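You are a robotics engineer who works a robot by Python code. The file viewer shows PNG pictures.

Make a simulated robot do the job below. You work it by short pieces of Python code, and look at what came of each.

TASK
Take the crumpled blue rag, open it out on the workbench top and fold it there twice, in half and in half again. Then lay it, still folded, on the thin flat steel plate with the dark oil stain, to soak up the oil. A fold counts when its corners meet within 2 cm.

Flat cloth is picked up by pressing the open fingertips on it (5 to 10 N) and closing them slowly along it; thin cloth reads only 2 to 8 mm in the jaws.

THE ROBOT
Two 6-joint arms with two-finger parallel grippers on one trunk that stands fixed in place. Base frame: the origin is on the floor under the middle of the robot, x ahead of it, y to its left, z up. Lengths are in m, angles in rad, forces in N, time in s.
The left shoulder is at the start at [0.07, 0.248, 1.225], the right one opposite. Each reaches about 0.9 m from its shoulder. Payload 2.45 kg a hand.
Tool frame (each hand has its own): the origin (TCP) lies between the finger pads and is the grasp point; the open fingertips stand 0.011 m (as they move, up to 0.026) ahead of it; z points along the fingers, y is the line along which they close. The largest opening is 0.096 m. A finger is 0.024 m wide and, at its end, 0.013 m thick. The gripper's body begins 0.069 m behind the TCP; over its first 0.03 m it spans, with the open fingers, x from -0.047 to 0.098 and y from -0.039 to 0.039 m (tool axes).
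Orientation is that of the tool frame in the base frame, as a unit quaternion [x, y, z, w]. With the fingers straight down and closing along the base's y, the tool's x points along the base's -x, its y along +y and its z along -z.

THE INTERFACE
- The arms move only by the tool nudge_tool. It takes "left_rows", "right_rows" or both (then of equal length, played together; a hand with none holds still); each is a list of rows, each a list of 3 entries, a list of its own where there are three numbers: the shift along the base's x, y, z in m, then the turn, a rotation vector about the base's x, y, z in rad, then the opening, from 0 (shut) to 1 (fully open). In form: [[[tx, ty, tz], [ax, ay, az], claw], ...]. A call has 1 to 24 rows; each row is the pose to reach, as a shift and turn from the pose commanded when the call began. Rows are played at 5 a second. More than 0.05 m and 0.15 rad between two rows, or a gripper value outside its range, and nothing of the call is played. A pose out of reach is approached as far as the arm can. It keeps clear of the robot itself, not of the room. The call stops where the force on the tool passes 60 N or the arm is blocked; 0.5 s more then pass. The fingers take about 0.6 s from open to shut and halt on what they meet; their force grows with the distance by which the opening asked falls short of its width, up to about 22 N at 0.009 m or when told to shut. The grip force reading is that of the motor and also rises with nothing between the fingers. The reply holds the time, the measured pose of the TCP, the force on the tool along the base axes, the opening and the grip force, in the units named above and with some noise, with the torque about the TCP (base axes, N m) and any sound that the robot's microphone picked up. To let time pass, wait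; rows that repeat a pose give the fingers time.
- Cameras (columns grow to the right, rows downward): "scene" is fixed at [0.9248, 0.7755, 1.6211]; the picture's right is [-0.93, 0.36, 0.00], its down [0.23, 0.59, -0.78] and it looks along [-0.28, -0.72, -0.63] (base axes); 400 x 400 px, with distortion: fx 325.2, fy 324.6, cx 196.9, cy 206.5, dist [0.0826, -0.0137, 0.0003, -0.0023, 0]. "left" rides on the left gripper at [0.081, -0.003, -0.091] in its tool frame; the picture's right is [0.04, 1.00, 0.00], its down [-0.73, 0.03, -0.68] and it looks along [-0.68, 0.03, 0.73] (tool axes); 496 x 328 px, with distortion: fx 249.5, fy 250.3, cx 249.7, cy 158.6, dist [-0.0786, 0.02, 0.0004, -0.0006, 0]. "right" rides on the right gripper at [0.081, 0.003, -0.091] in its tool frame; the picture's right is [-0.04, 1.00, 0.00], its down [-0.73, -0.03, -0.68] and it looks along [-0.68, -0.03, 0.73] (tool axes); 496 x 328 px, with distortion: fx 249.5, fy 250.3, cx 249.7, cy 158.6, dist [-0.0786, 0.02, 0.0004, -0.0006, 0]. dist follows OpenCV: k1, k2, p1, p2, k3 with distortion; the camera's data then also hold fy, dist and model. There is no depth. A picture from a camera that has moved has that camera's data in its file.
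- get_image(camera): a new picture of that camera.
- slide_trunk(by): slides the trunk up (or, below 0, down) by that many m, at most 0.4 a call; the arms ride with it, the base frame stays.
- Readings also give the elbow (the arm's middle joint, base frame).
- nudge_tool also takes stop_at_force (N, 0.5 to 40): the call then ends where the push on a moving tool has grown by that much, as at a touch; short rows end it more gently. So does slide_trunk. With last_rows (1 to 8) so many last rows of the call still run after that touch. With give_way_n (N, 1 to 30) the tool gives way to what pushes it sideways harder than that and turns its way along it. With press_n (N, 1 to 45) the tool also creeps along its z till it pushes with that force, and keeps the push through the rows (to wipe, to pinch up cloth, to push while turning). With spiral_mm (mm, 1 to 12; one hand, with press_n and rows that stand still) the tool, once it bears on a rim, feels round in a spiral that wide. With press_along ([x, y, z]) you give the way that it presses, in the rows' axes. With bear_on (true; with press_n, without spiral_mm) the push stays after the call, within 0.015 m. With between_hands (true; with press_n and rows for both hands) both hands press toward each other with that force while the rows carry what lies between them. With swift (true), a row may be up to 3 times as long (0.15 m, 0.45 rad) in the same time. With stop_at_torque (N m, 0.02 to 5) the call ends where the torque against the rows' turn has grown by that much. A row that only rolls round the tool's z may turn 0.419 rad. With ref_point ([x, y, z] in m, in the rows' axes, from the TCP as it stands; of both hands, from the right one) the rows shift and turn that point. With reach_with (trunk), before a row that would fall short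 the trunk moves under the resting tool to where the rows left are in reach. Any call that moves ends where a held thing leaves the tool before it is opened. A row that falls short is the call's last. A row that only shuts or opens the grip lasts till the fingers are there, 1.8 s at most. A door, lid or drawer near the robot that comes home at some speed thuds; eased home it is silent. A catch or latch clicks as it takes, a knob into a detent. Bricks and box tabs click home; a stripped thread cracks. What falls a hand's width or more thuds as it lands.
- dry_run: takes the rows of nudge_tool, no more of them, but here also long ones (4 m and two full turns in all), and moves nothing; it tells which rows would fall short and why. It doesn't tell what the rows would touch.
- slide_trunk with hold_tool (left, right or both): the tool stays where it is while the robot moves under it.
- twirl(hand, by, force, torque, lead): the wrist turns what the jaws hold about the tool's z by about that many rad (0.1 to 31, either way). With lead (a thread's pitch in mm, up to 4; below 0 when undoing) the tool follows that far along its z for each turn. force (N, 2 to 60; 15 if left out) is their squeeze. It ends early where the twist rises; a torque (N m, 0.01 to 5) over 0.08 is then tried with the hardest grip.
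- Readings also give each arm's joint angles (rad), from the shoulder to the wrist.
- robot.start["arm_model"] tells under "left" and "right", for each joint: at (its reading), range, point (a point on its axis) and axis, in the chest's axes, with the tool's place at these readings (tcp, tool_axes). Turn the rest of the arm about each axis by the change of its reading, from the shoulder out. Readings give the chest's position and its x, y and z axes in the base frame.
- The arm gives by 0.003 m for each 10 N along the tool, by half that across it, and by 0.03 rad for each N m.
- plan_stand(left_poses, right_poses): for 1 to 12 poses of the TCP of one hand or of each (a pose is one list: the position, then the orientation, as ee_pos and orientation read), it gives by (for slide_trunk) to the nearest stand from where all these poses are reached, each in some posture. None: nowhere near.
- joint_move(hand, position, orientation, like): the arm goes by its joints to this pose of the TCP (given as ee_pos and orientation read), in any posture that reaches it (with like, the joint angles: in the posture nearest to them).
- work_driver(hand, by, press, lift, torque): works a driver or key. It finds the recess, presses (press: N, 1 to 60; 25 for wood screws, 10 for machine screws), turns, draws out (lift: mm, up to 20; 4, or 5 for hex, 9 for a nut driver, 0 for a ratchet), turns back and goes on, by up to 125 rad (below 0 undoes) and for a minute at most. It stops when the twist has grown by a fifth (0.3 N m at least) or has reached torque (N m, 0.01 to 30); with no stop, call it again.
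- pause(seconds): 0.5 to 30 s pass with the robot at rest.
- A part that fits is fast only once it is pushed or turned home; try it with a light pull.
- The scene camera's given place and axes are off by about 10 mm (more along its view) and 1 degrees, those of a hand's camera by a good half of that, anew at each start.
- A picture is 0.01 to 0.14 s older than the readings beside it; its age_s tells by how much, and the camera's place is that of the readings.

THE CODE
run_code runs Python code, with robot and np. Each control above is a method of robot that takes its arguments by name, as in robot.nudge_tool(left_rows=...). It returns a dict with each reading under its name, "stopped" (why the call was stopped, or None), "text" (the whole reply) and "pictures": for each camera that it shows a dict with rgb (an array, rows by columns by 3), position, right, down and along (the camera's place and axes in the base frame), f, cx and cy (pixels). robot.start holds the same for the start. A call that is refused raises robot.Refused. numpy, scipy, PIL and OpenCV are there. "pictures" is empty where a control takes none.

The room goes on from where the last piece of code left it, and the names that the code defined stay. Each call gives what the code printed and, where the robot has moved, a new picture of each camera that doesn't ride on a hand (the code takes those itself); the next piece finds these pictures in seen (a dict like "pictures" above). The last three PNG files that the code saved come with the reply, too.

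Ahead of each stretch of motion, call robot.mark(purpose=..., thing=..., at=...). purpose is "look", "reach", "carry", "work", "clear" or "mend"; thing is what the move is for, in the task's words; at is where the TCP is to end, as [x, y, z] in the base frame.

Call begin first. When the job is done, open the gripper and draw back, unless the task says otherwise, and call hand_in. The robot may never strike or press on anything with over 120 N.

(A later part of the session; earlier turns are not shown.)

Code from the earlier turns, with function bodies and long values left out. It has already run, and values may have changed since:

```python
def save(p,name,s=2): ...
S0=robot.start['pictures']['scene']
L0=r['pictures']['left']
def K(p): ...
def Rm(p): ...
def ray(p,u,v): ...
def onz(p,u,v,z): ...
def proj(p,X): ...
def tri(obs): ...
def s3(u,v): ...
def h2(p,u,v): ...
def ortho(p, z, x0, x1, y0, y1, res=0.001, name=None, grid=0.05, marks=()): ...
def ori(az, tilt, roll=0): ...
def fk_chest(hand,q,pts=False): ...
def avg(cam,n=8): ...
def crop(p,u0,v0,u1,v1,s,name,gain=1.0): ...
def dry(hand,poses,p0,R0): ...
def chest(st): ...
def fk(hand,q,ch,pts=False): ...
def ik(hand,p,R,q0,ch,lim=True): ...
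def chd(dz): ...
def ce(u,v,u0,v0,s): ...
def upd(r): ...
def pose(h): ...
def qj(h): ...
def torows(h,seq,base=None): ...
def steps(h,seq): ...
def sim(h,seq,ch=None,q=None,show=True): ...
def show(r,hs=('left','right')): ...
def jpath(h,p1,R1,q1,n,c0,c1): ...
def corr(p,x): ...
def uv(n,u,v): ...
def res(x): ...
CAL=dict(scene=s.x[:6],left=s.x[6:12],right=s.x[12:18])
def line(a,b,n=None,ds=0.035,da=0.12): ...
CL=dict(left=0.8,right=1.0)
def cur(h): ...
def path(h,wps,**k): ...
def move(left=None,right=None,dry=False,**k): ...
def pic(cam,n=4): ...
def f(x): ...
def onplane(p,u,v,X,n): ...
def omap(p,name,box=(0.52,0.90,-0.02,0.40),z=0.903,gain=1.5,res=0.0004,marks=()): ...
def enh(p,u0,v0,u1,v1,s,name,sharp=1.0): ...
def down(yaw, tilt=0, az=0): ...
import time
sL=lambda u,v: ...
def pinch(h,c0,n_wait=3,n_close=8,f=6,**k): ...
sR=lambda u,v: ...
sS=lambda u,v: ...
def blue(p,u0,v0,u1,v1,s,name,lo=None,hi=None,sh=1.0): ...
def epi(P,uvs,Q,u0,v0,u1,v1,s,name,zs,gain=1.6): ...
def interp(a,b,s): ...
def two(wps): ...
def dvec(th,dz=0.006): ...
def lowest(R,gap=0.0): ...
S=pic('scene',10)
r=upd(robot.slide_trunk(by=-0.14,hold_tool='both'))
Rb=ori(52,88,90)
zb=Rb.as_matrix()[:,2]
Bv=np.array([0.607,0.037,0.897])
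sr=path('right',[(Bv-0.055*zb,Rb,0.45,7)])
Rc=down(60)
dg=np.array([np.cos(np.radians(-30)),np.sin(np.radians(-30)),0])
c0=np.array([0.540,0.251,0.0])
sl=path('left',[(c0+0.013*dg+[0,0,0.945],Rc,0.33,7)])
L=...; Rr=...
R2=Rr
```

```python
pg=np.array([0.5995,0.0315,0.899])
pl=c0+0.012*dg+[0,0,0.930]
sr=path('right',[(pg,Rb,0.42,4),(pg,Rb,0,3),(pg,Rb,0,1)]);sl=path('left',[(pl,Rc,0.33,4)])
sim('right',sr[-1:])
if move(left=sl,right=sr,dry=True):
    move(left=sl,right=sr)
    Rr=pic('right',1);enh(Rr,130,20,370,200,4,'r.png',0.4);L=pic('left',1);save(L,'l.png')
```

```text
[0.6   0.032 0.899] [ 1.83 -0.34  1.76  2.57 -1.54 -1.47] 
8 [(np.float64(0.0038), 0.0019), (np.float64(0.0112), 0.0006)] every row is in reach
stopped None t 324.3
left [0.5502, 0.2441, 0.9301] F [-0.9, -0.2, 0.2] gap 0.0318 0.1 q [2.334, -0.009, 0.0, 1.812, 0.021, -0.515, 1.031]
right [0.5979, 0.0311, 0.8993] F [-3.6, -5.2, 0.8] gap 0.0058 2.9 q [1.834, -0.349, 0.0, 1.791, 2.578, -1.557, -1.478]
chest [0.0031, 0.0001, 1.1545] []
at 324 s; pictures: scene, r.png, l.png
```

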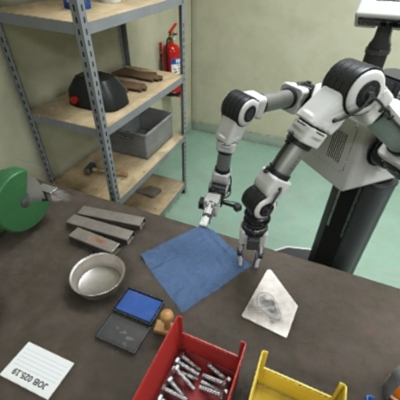

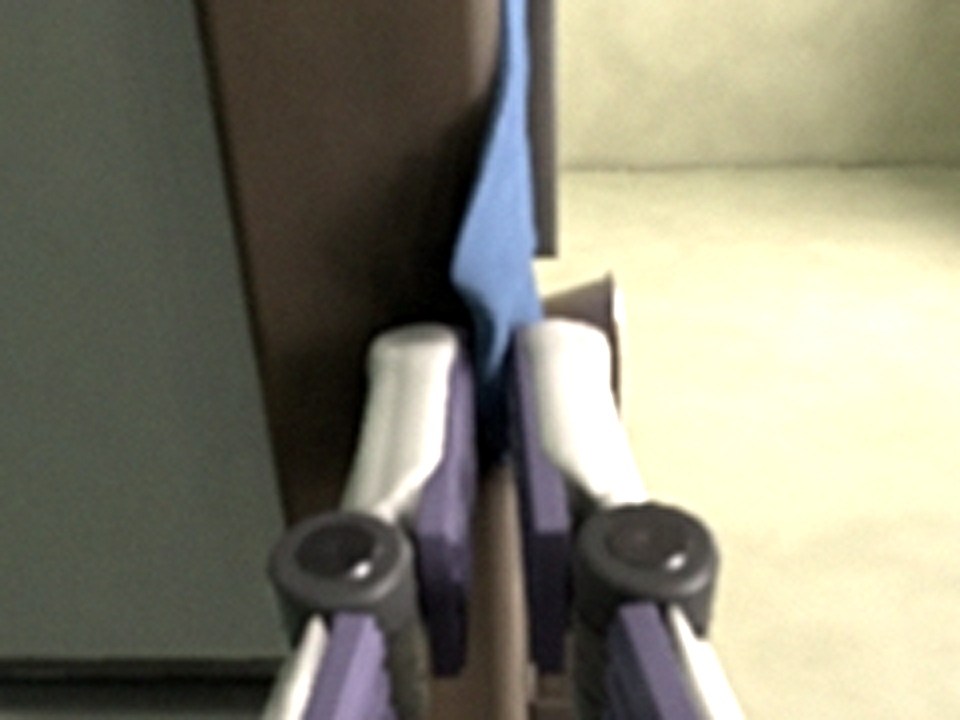

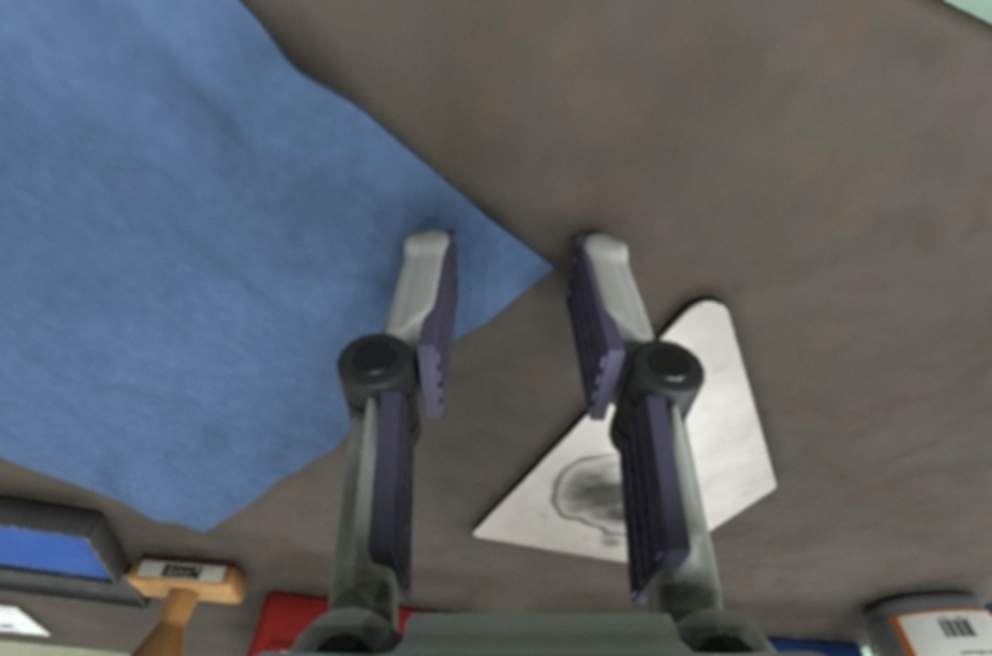

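```python
p,R=pose('right');p1=p-0.004*zb+[0,0,0.001]
move(right=path('right',[(p1,R,0,2),(p1,R,0,2)]))
Rr=pic('right',1);enh(Rr,130,20,370,200,4,'r.png',0.4)
```

```text
stopped None t 325.6
right [0.5982, 0.0269, 0.9001] F [-0.5, -0.3, -0.6] gap 0.0016 19.6 q [1.84, -0.346, 0.0, 1.801, 2.574, -1.566, -1.491]
chest [0.0034, 0.001, 1.1545] []
at 326 s; pictures: scene, r.png
```

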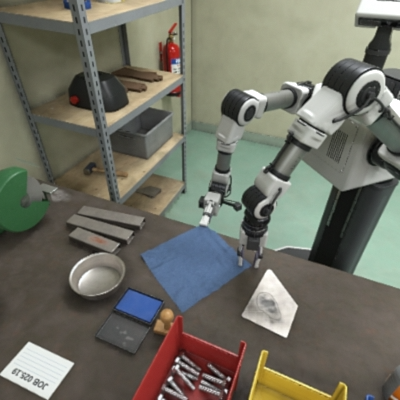

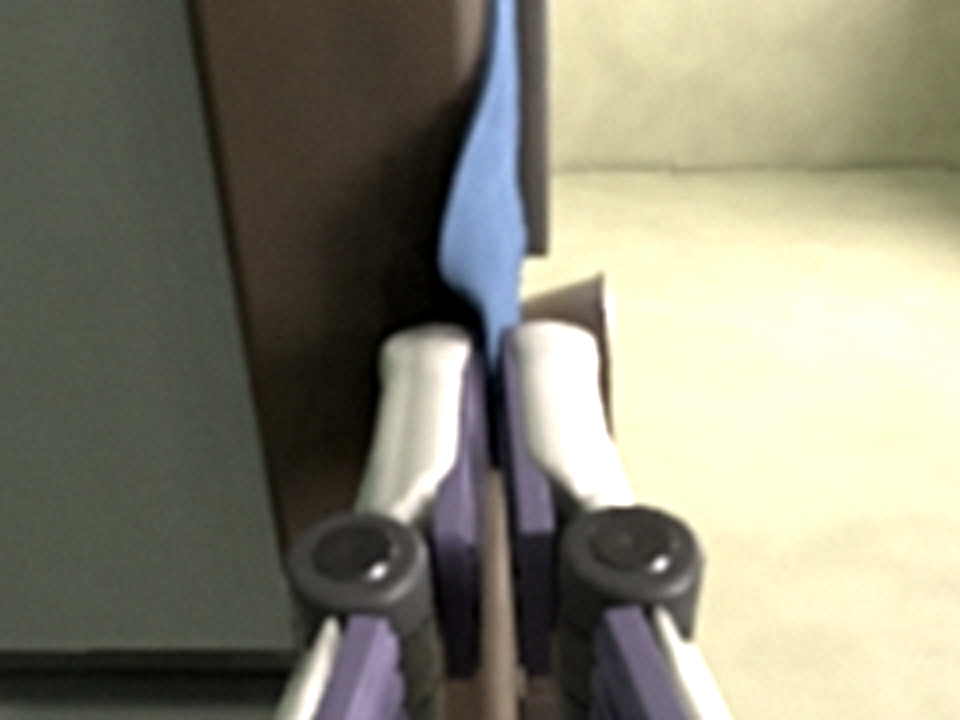

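```python
L=pic('left',1);crop(L,190,90,330,200,6,'l0.png',1.3)
def pinch2(h,c0_,shift,f=6,nw=2,nc=8,**k):
    sh=np.array(shift,float)
    rows=[[[0,0,0],[0,0,0],c0_]]*nw+[[[float(x) for x in sh*(i+1)/nc],[0,0,0],float(c0_*(1-(i+1)/nc))] for i in range(nc)]+[[[float(x) for x in sh],[0,0,0],0.0]]
    r=upd(robot.nudge_tool(**{h+'_rows':rows},press_n=f,**k));CL[h]=0;show(r,(h,));return r
r=pinch2('left',0.33,0.012*dg)
L=pic('left',1);save(L,'l.png');S=pic('scene',2);omap(S,'o1.png',(0.48,0.90,-0.04,0.38))
```

```text
stopped None t 333.4
left [0.5613, 0.2384, 0.9259] F [1.0, -0.6, 7.3] gap 0.0028 15.7 q [2.311, -0.026, 0.0, 1.766, 0.044, -0.536, 1.026]
chest [0.003, 0.0007, 1.1546] []
at 335 s; pictures: scene, l0.png, l.png, o1.png
```

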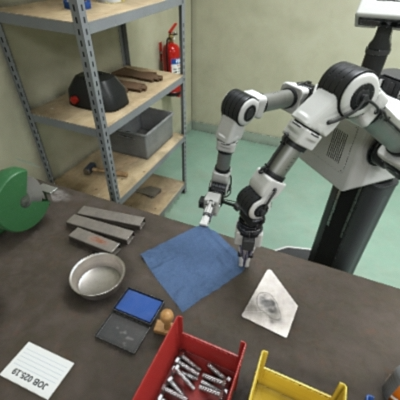

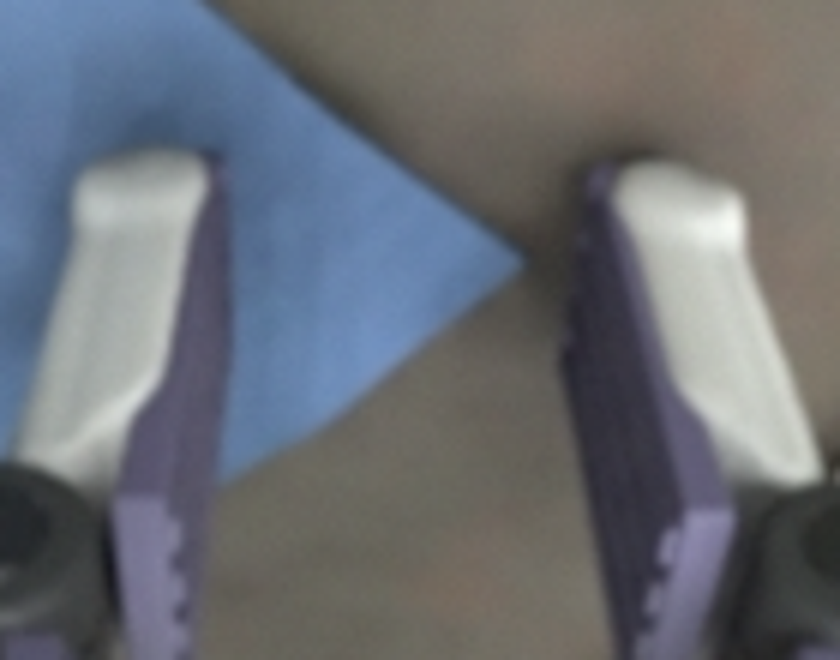

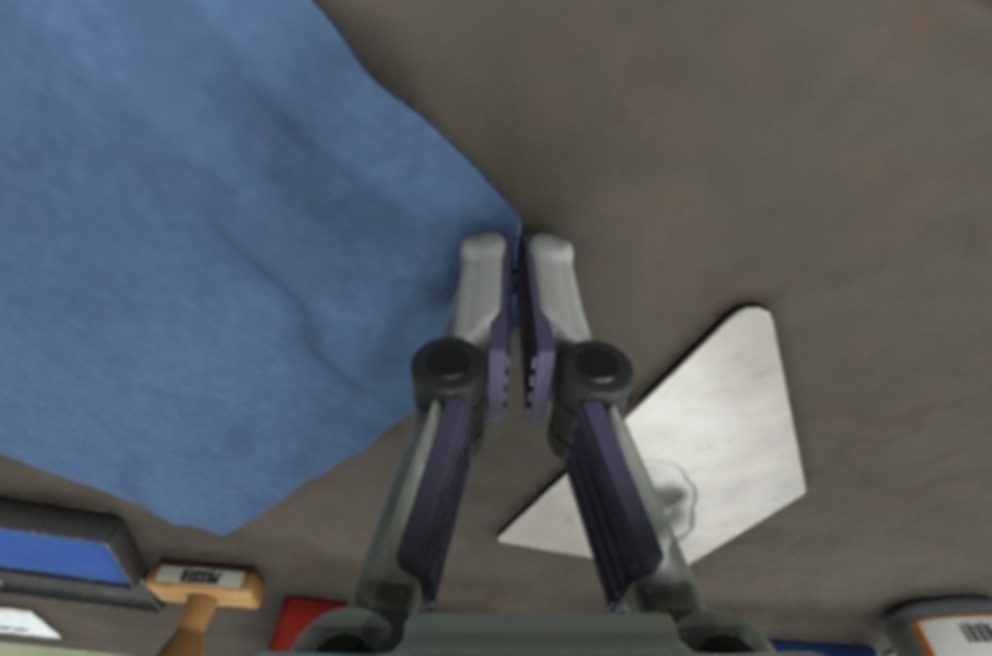

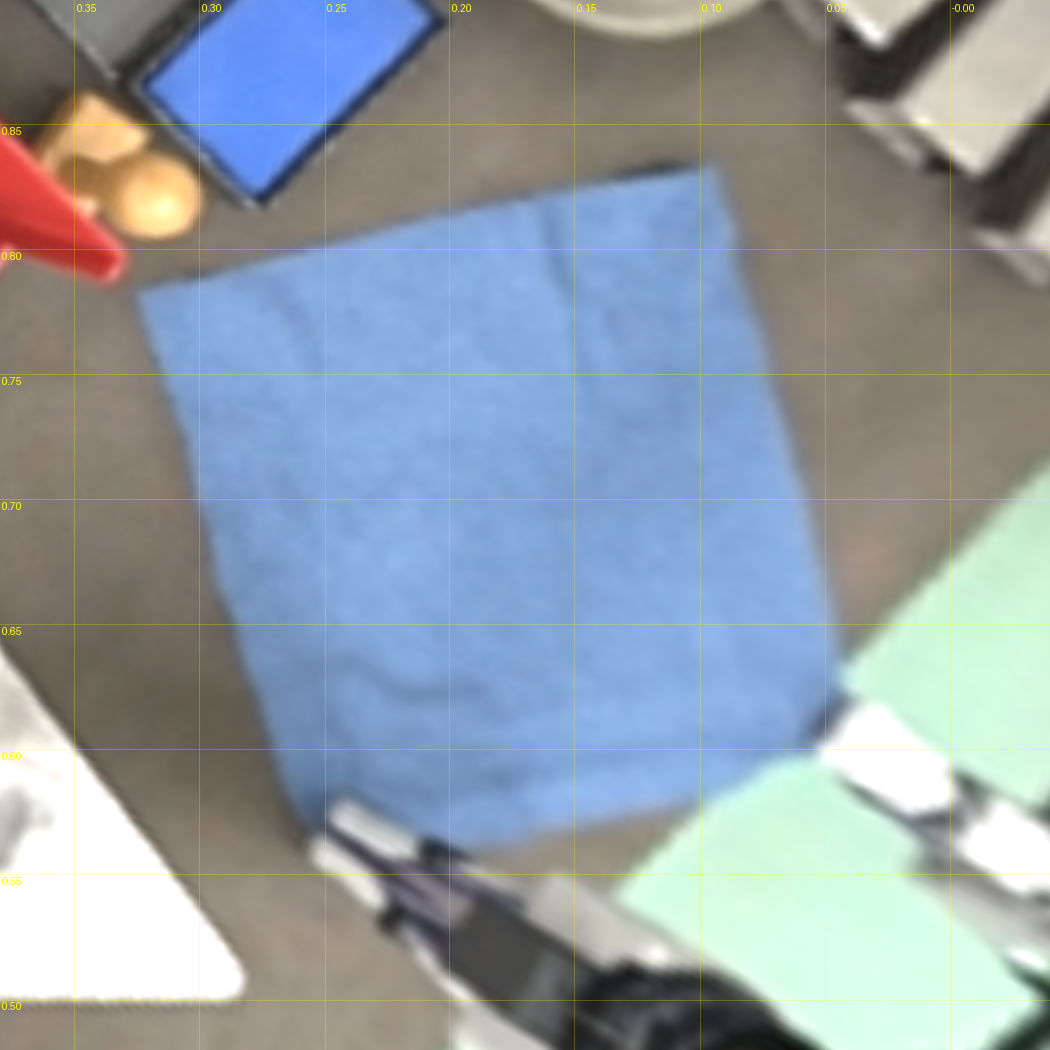

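```python
cS0=corr(S0,CAL['scene']);cL0=corr(L0,CAL['left'])
print('bin posts',tri([(cS0,*uv('S',540,947)),(cL0,*uv('L',573,403))]),tri([(cS0,*uv('S',733,1025)),(cL0,*uv('L',678,351))]))
def tip(p,R): return np.array(p)+0.026*R.as_matrix()[:,2]
def tcp(t,R): return np.array(t)-0.026*R.as_matrix()[:,2]
pL,RL=pose('left');pR,RR=pose('right');tL0=tip(pL,RL);tR0=tip(pR,RR);print(tL0,tR0)
tL1=np.array([0.770,0.304,0.916]);tR1=np.array([0.807,0.109,0.925])
e2=np.array([-0.25,0.968,0])
def foldpose(s):
    Lh=0.217;x=s*Lh
    h=0.100*(1-np.sqrt((2*s-1)**2+0.02)+np.sqrt(0.02)*0)/(1-np.sqrt(0.02)) ; h=max(h,0)+0.012*min(1,s/0.03)*(1-s)
    tl=tL0+(tL1-tL0)*s+[0,0,h]-0.004*e2*np.sin(np.pi*s);tr=tR0+(tR1-tR0)*s+[0,0,h]+0.004*e2*np.sin(np.pi*s)
    Rl=down(60+90*s,28*s,-60);Rr_=ori(52+4*s+16*np.sin(np.pi*s),88-26*min(1,s*1.6),90+130*s**0.8)
    return (tcp(tl,Rl),Rl,0),(tcp(tr,Rr_),Rr_,0)
ss=[0.015,0.04,0.08]+list(np.linspace(0.13,0.8,15))
fl=[foldpose(s) for s in ss+[0.87,0.94,1.0]];sl=[f[0] for f in fl];sr=[f[1] for f in fl]
sim('left',sl[:3]+sl[3::4]+sl[-1:]);sim('right',sr[:3]+sr[3::4]+sr[-1:]);move(left=sl,right=sr,dry=True)
print(lowest(sl[-1][1],0.02),lowest(sr[-1][1],0.02))
```

```text
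bin posts (array([0.7893, 0.3805, 0.9415]), [0.024, 0.024]) (array([0.6843, 0.4787, 0.9467]), [0.0106, 0.0106])
[0.5614 0.2383 0.8999] [0.614  0.0471 0.8994]
[0.564 0.239 0.934] [ 2.31 -0.02  1.73  0.04 -0.57  1.05] 
[0.57  0.241 0.946] [ 2.33 -0.01  1.71  0.04 -0.6   1.08] 
[0.578 0.244 0.955] [ 2.33  0.01  1.69  0.05 -0.63  1.13] 
[0.588 0.247 0.967] [ 2.34  0.03  1.65  0.06 -0.66  1.18] 
[0.627 0.26  1.011] [ 2.35  0.09  1.5   0.11 -0.78  1.41] 
[0.666 0.274 1.039] [ 2.31  0.15  1.32  0.17 -0.89  1.64] 
[0.705 0.289 1.005] [ 2.17  0.19  1.15  0.27 -0.91  1.83] 
[0.752 0.309 0.952] [ 1.93  0.23  0.84  0.43 -0.99  2.07] 
[0.764 0.315 0.939] [ 1.86  0.24  0.72  0.47 -1.03  2.15] 
[0.601 0.028 0.909] [ 1.86 -0.33  1.78  2.54 -1.52 -1.38] 
[0.606 0.029 0.922] [ 1.9  -0.33  1.78  2.5  -1.48 -1.25] 
[0.615 0.032 0.932] [ 1.93 -0.32  1.75  2.44 -1.42 -1.08] 
[0.625 0.035 0.945] [ 1.97 -0.3   1.72  2.36 -1.35 -0.88] 
[0.665 0.047 0.994] [ 2.07 -0.27  1.53  2.05 -1.12 -0.11] 
[0.704 0.06  1.028] [ 2.09 -0.27  1.29  1.76 -0.97  0.64] 
[0.74  0.073 0.999] [ 1.97 -0.28  1.07  1.61 -0.85  1.22] 
[0.783 0.086 0.949] [ 1.79 -0.3   0.83  1.62 -0.67  1.76] 
[0.794 0.09  0.937] [ 1.74 -0.31  0.75  1.61 -0.61  1.91] 
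21 [(np.float64(0.0222), 0.1151), (np.float64(0.0201), 0.1619)] every row is in reach
-0.033234451983093403 -0.03337638456925376
at 339 s; pictures: scene
```

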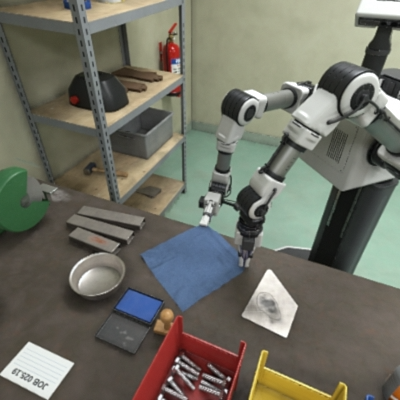

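```python
ss=[0.012,0.03,0.055,0.085]+list(np.linspace(0.12,0.8,18))
fl=[foldpose(s) for s in ss];sl=[f[0] for f in fl];sr=[f[1] for f in fl]
print(steps('left',sl),steps('right',sr))
robot.mark(purpose='work',thing='fold the blue rag in half',at=[0.764,0.315,0.939])
r=move(left=sl,right=sr)
S=pic('scene',2);omap(S,'o1.png',(0.52,0.92,0.0,0.40));L=pic('left',1);save(L,'l.png');Rr=pic('right',1);save(Rr,'r.png')
```

```text
(np.float64(0.0127), 0.0658) (np.float64(0.0137), 0.1123)
stopped None t 344.8
left [0.7225, 0.2988, 0.983] F [-1.5, 0.8, 0.3] gap 0.0015 13.8 q [2.11, 0.218, 0.0, 1.096, 0.335, -0.897, 1.915]
right [0.7559, 0.0791, 0.98] F [-0.2, -0.1, 0.5] gap 0.0033 21.9 q [1.936, -0.295, 0.0, 1.045, 1.677, -0.787, 1.379]
chest [0.0054, 0.0004, 1.155] []
at 351 s; pictures: scene, o1.png, l.png, r.png
```

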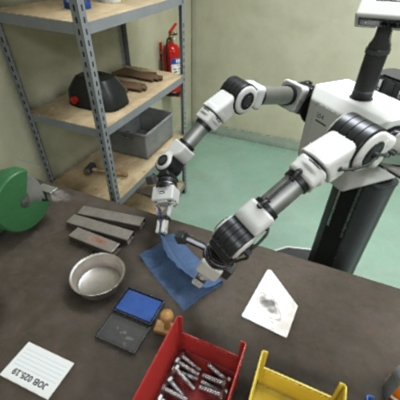

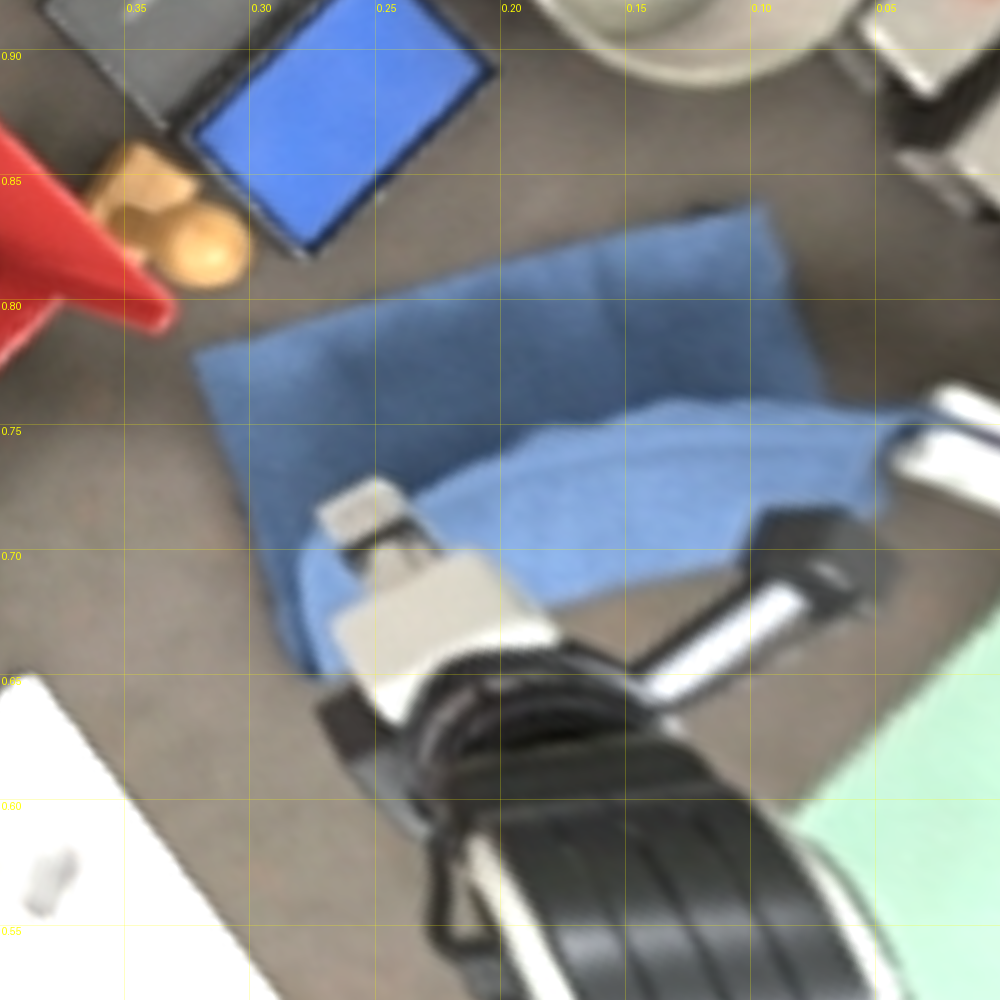

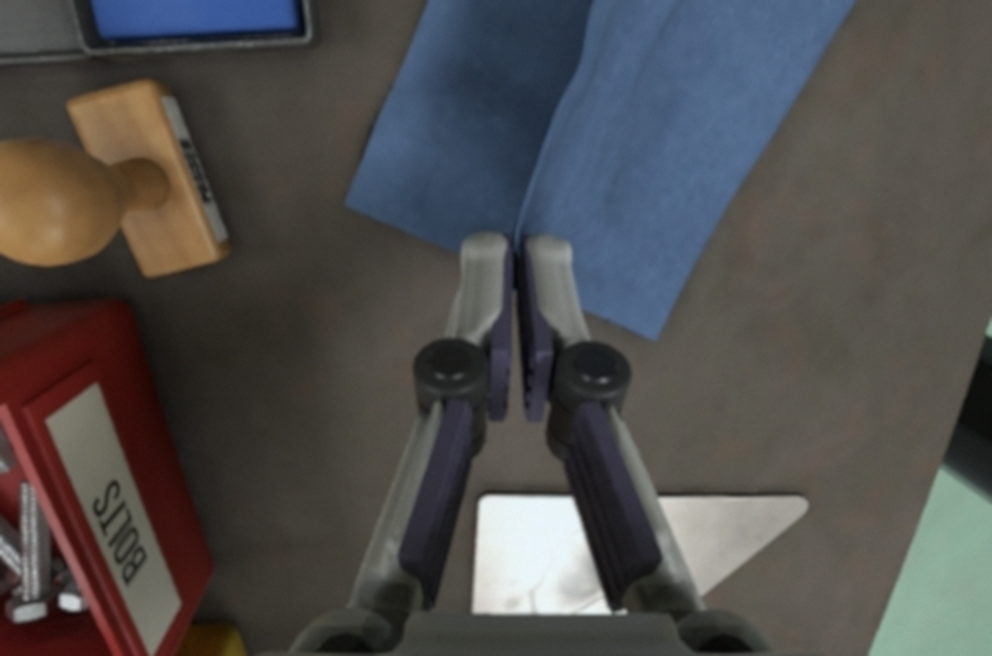

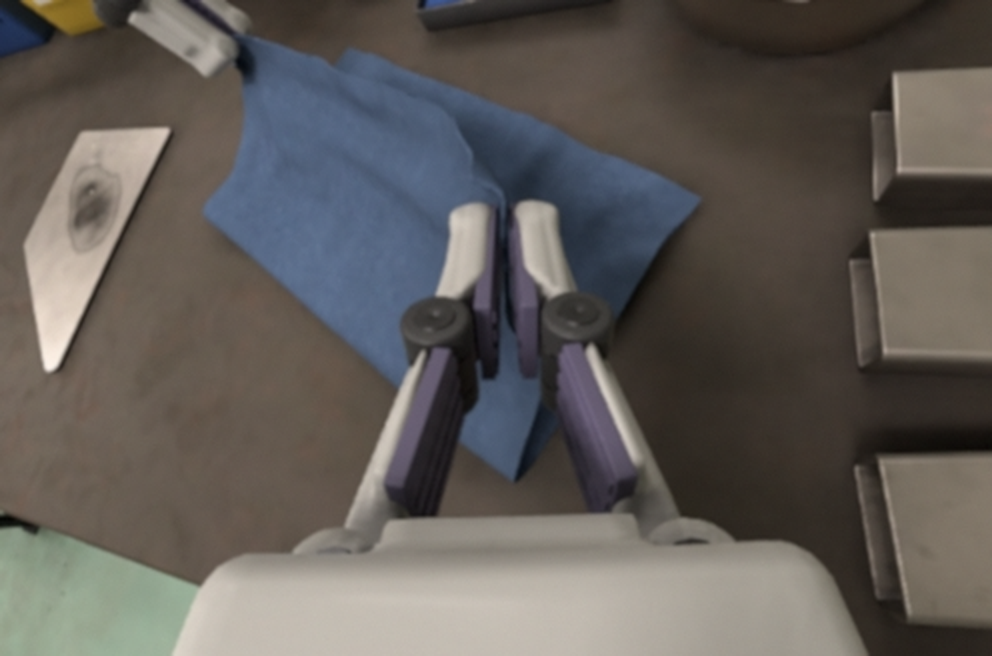

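```python
Dp=onz(*h2(L,346,204),0.902);Tp=onz(*h2(Rr,701,200),0.903);print(Dp,Tp,onz(*h2(L,657,340),0.912),onz(*h2(Rr,517,482),0.912))
tL1=np.array([Dp[0]-0.009,Dp[1]-0.020,0.916]);tR1=np.array([Tp[0]-0.024,Tp[1]+0.014,0.925]);print(tL1,tR1,np.linalg.norm(tL1-tR1))
fl=[foldpose(s) for s in (0.83,0.87,0.91,0.95,0.98,1.0)];sl=[f[0] for f in fl];sr=[f[1] for f in fl]
if move(left=sl,right=sr,dry=True):
    r=move(left=sl,right=sr)
    S=pic('scene',2);omap(S,'o1.png',(0.58,0.90,0.0,0.40),res=0.0003);L=pic('left',1);save(L,'l.png');Rr=pic('right',1);save(Rr,'r.png')
```

```text
[0.7737 0.3209 0.902 ] [0.8375 0.093  0.903 ] [0.6468 0.2781 0.912 ] [0.7172 0.0513 0.912 ]
[0.7647 0.3009 0.916 ] [0.8135 0.107  0.925 ] 0.20013419192774837
6 [(np.float64(0.0126), 0.0658), (np.float64(0.0148), 0.0927)] every row is in reach
stopped None t 356.4
left [0.7598, 0.3101, 0.9383] F [1.9, -2.6, -0.4] gap 0.0023 14.7 q [1.909, 0.239, 0.0, 0.833, 0.473, -0.974, 2.128]
right [0.8026, 0.0895, 0.9355] F [-0.6, 1.9, 0.2] gap 0.0023 20.4 q [1.731, -0.298, 0.0, 0.738, 1.592, -0.625, 1.92]
chest [0.0059, 0.0011, 1.1556] []
at 362 s; pictures: scene, o1.png, l.png, r.png
```

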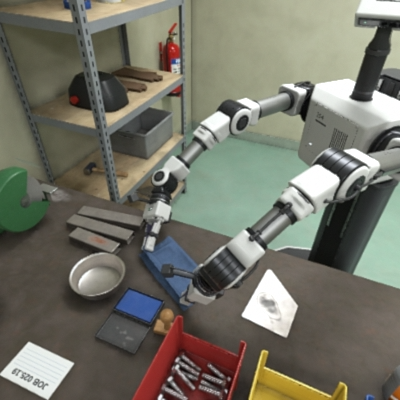

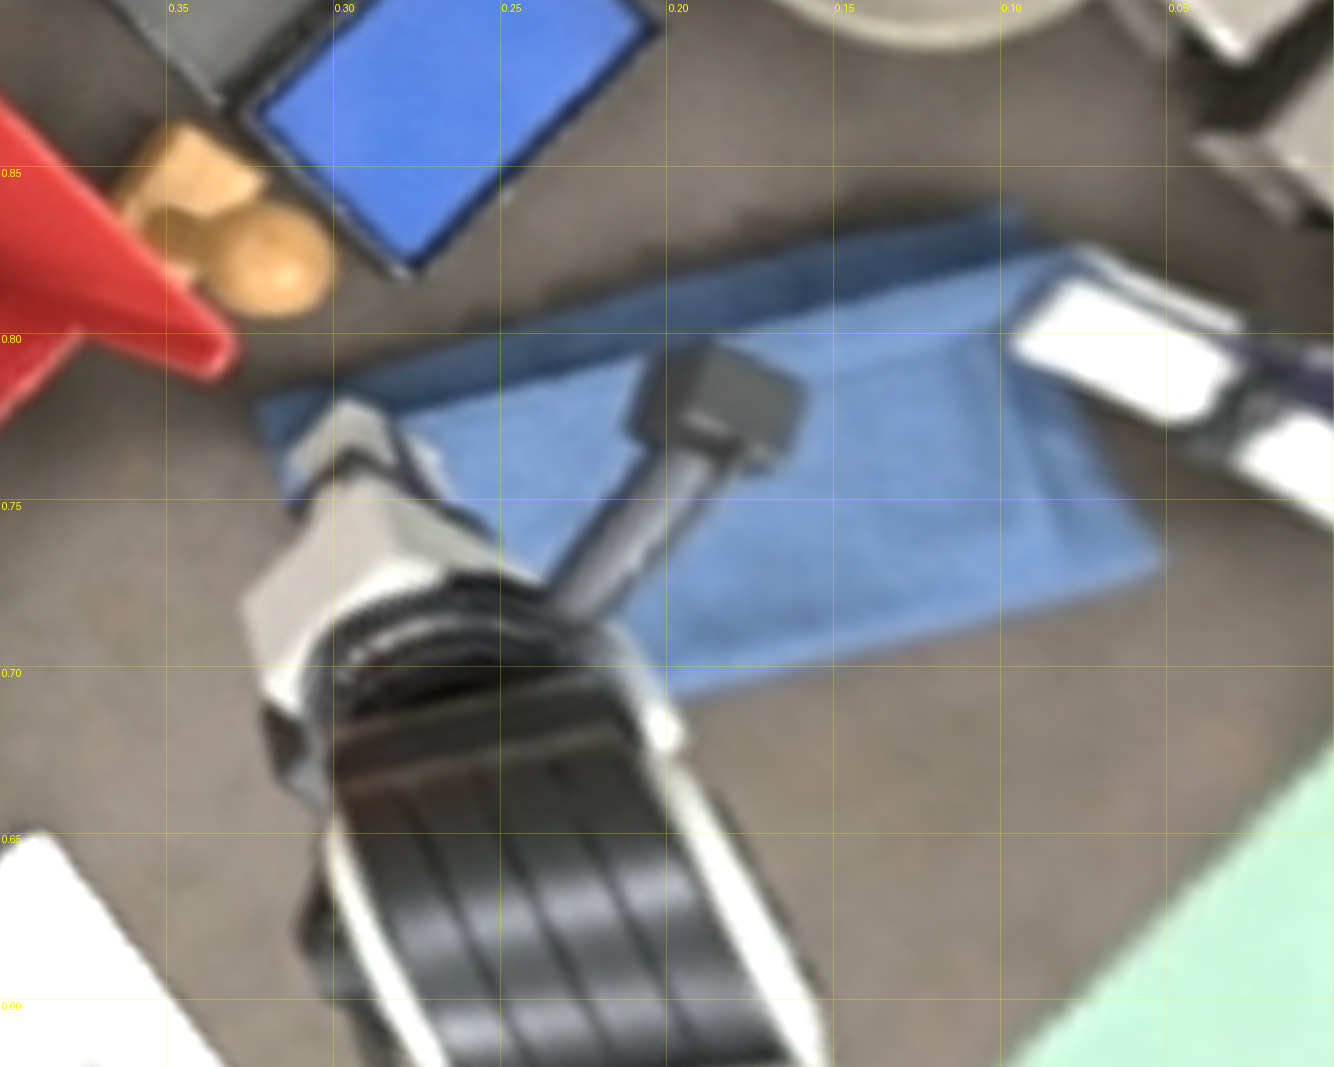

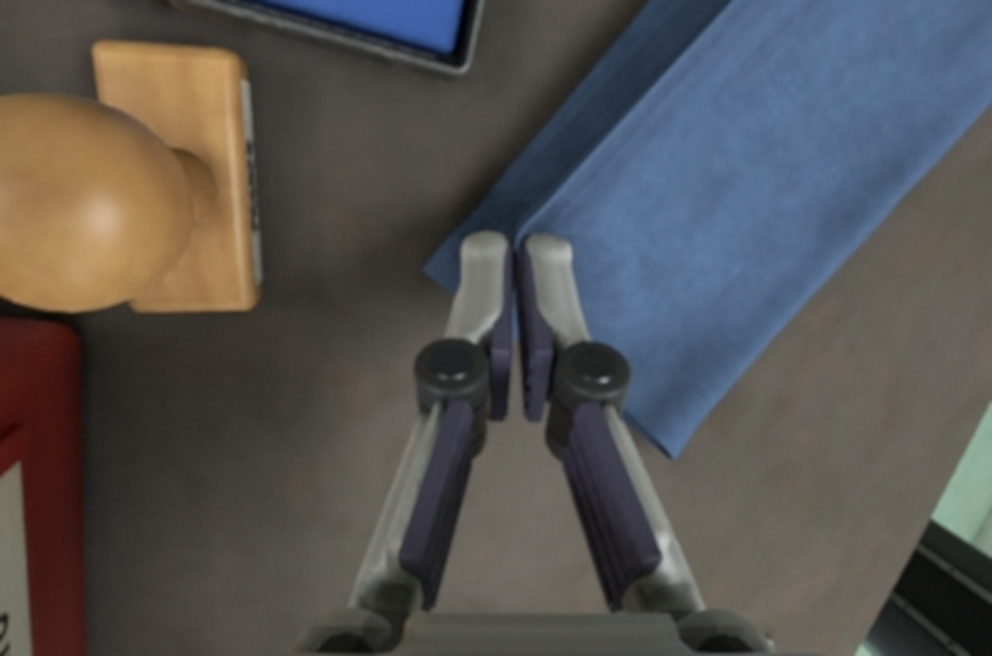

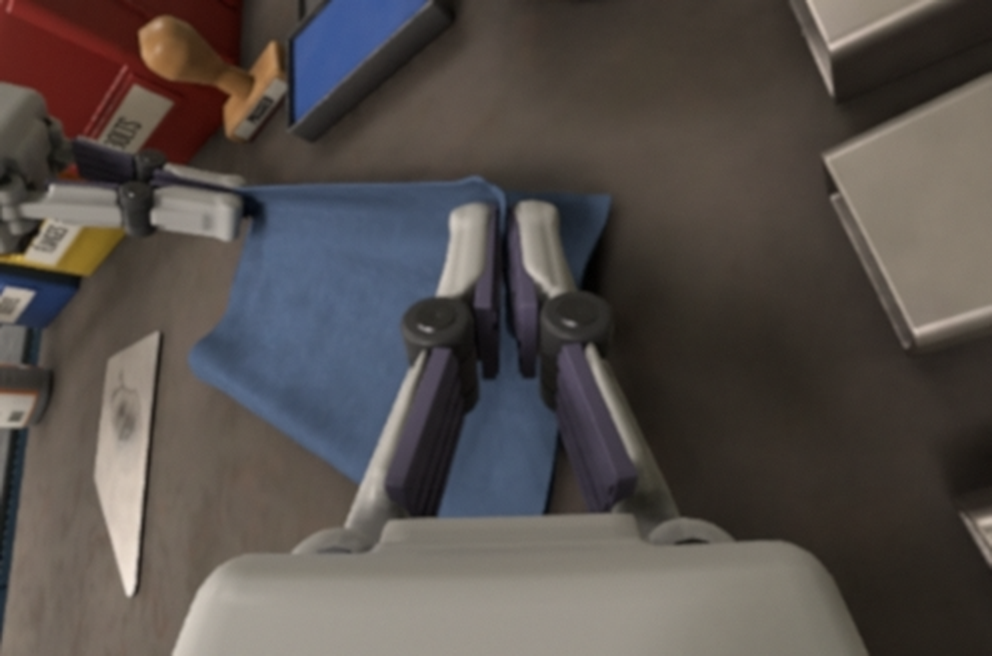

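```python
def plane(p,a,b):
    o,d1=ray(p,*a);_,d2=ray(p,*b);n=np.cross(d1,d2);return n/np.linalg.norm(n),o
n1,o1=plane(L,uv('L',520,232),uv('L',728,0));n2,o2=plane(Rr,uv('R',250,187),uv('R',460,180))
for y in (0.28,0.2,0.13):
    print('top hem',np.linalg.solve(np.array([n1,n2,[0,1,0]]),[n1@o1,n2@o2,y]))
Dp=onz(*h2(L,423,269),0.902);Tp=onz(*h2(Rr,612,194),0.903);E=onz(*h2(L,648,0),0.902);print(Dp,E,Tp)
print('crease L',onz(*h2(L,675,459),0.908))
enh(L,190,95,350,240,7,'l.png',0.6)
```

```text
top hem [0.7779 0.28   0.9268]
top hem [0.8009 0.2    0.9313]
top hem [0.8211 0.13   0.9352]
[0.7746 0.3189 0.902 ] [0.8038 0.2221 0.902 ] [0.841  0.0939 0.903 ]
crease L [0.6625 0.2821 0.908 ]
at 362 s; pictures: l.png
```

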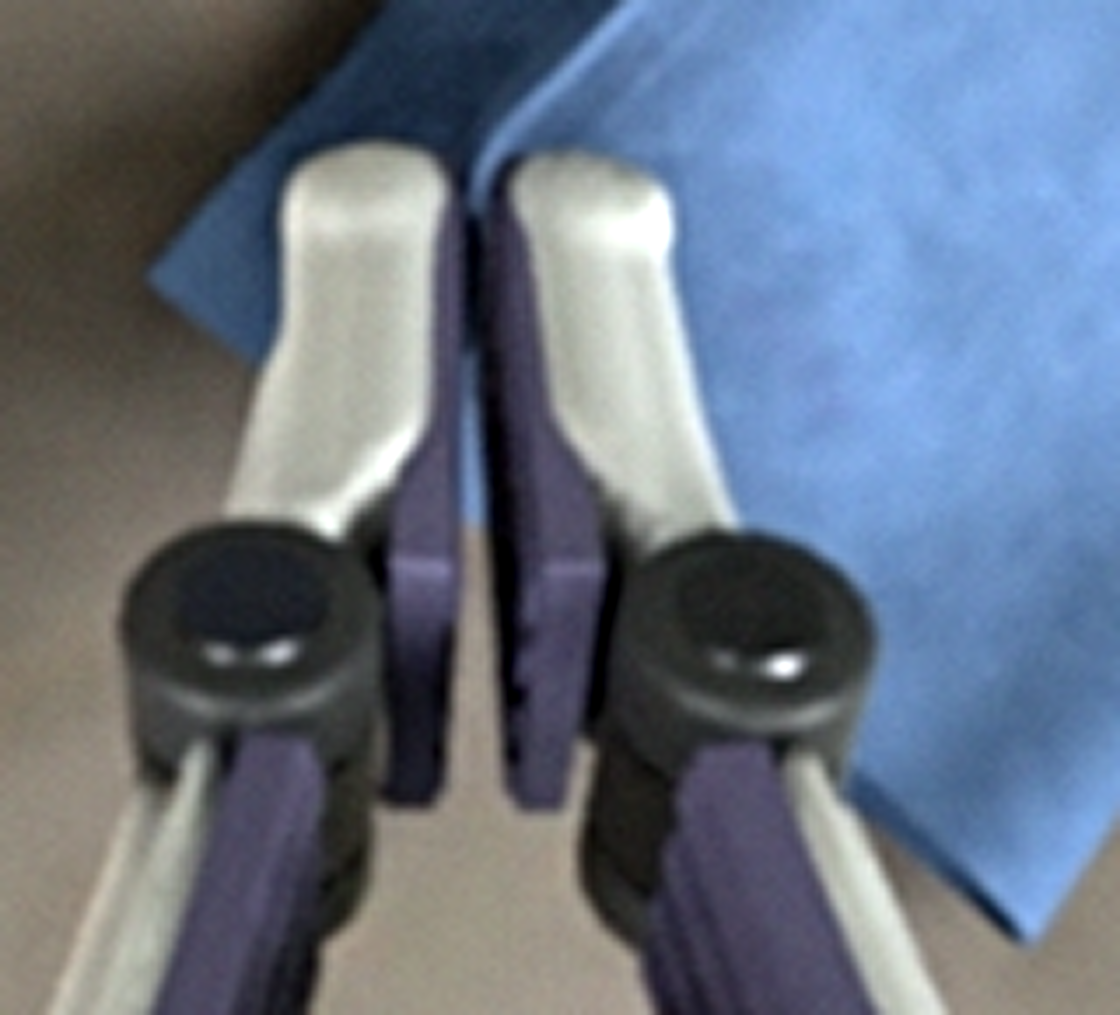

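```python
pL,RL=pose('left');pR,RR=pose('right');zr_=RR.as_matrix()[:,2];zl_=RL.as_matrix()[:,2]
a=pL+[0.002,-0.001,0];b=pR+[0.001,0.002,0]
sl=path('left',[(a,RL,0.0,1),(a,RL,0.2,2),(a+[0.003,0.009,0.001],RL,0.3,2),(a+[0.0,0.014,0.04],RL,0.5,2),([0.72,0.30,1.04],down(140,24,-55),0.8,4)])
sr=path('right',[(b,RR,0.0,1),(b,RR,0.2,2),(b+[-0.008,-0.02,0.008],RR,0.25,2),(b+[-0.02,-0.045,0.03],RR,0.4,2),([0.745,-0.01,1.02],ori(56,62,200),0.8,4)])
if move(left=sl,right=sr,dry=True):
    robot.mark(purpose='clear',thing='blue rag folded once',at=[0.72,0.30,1.04])
    r=move(left=sl,right=sr);time.sleep(1)
    S=pic('scene',4);omap(S,'o1.png',(0.58,0.90,0.0,0.40),res=0.00035);L=pic('left',2);save(L,'l.png');Rr=pic('right',2);save(Rr,'r.png')
```

```text
11 [(np.float64(0.0197), 0.0478), (np.float64(0.0219), 0.086)] every row is in reach
stopped None t 369.4
left [0.7199, 0.3011, 1.0397] F [0.2, -0.7, -0.3] gap 0.0764 0.1 q [2.225, 0.227, 0.0, 1.147, 0.311, -0.908, 2.084]
right [0.7434, -0.0121, 1.0204] F [0.0, -0.6, 0.2] gap 0.077 0.1 q [2.129, -0.182, 0.0, 1.367, 1.812, -0.787, 1.227]
chest [0.0047, 0.0002, 1.1566] []
at 369 s; pictures: scene, o1.png, l.png, r.png
```

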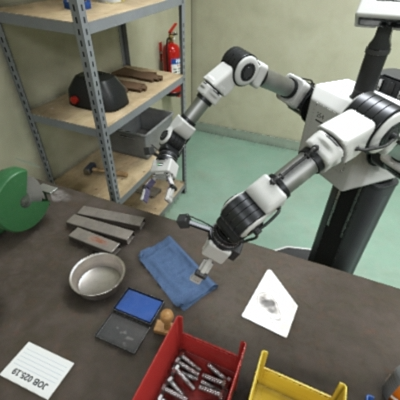

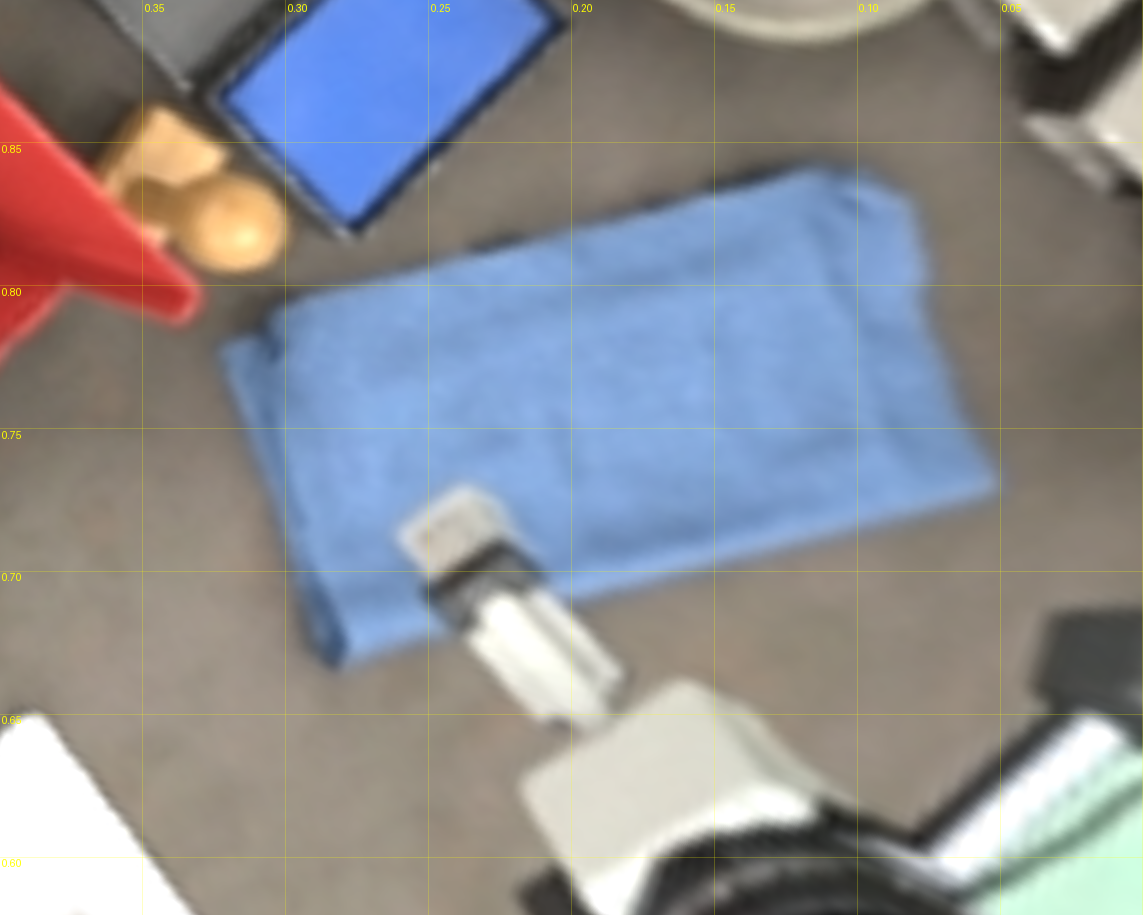

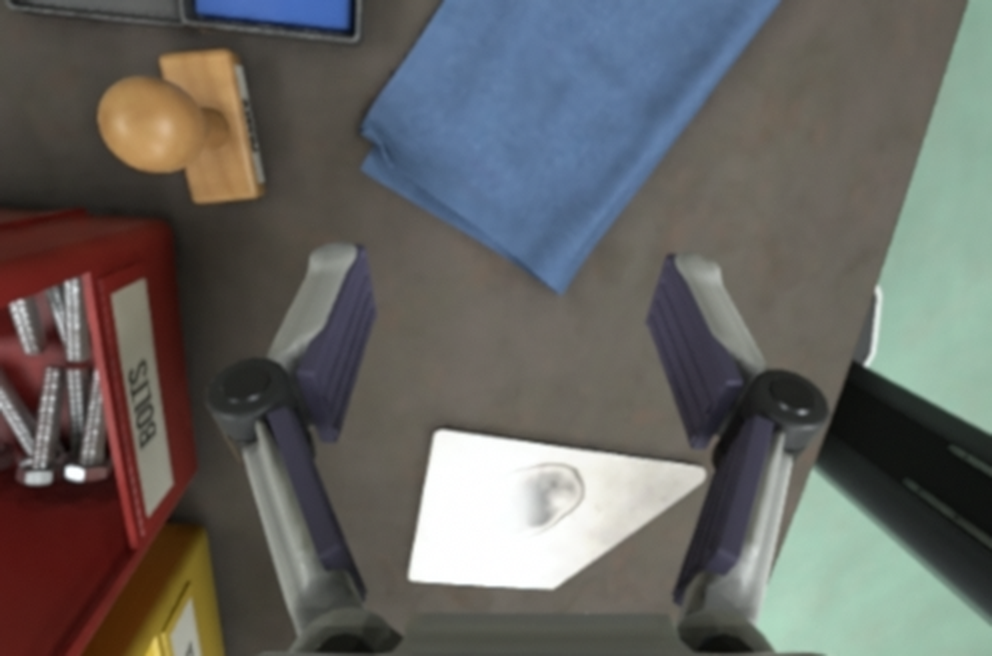

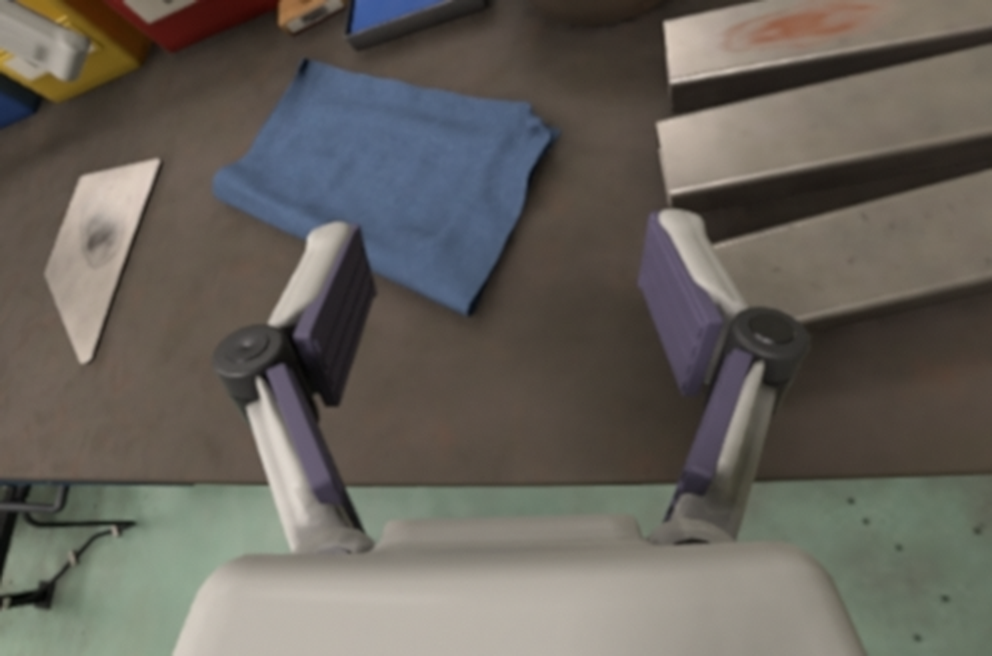

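```python
S=pic('scene',12);L=pic('left',8);Rr=pic('right',8)
blue(L,165,45,225,105,16,'l.png',sh=0.7);blue(Rr,240,35,300,95,16,'r.png',sh=0.7);enh(S,130,228,225,318,12,'s.png',0.9)
```

```text
at 369 s; pictures: l.png, r.png, s.png
```

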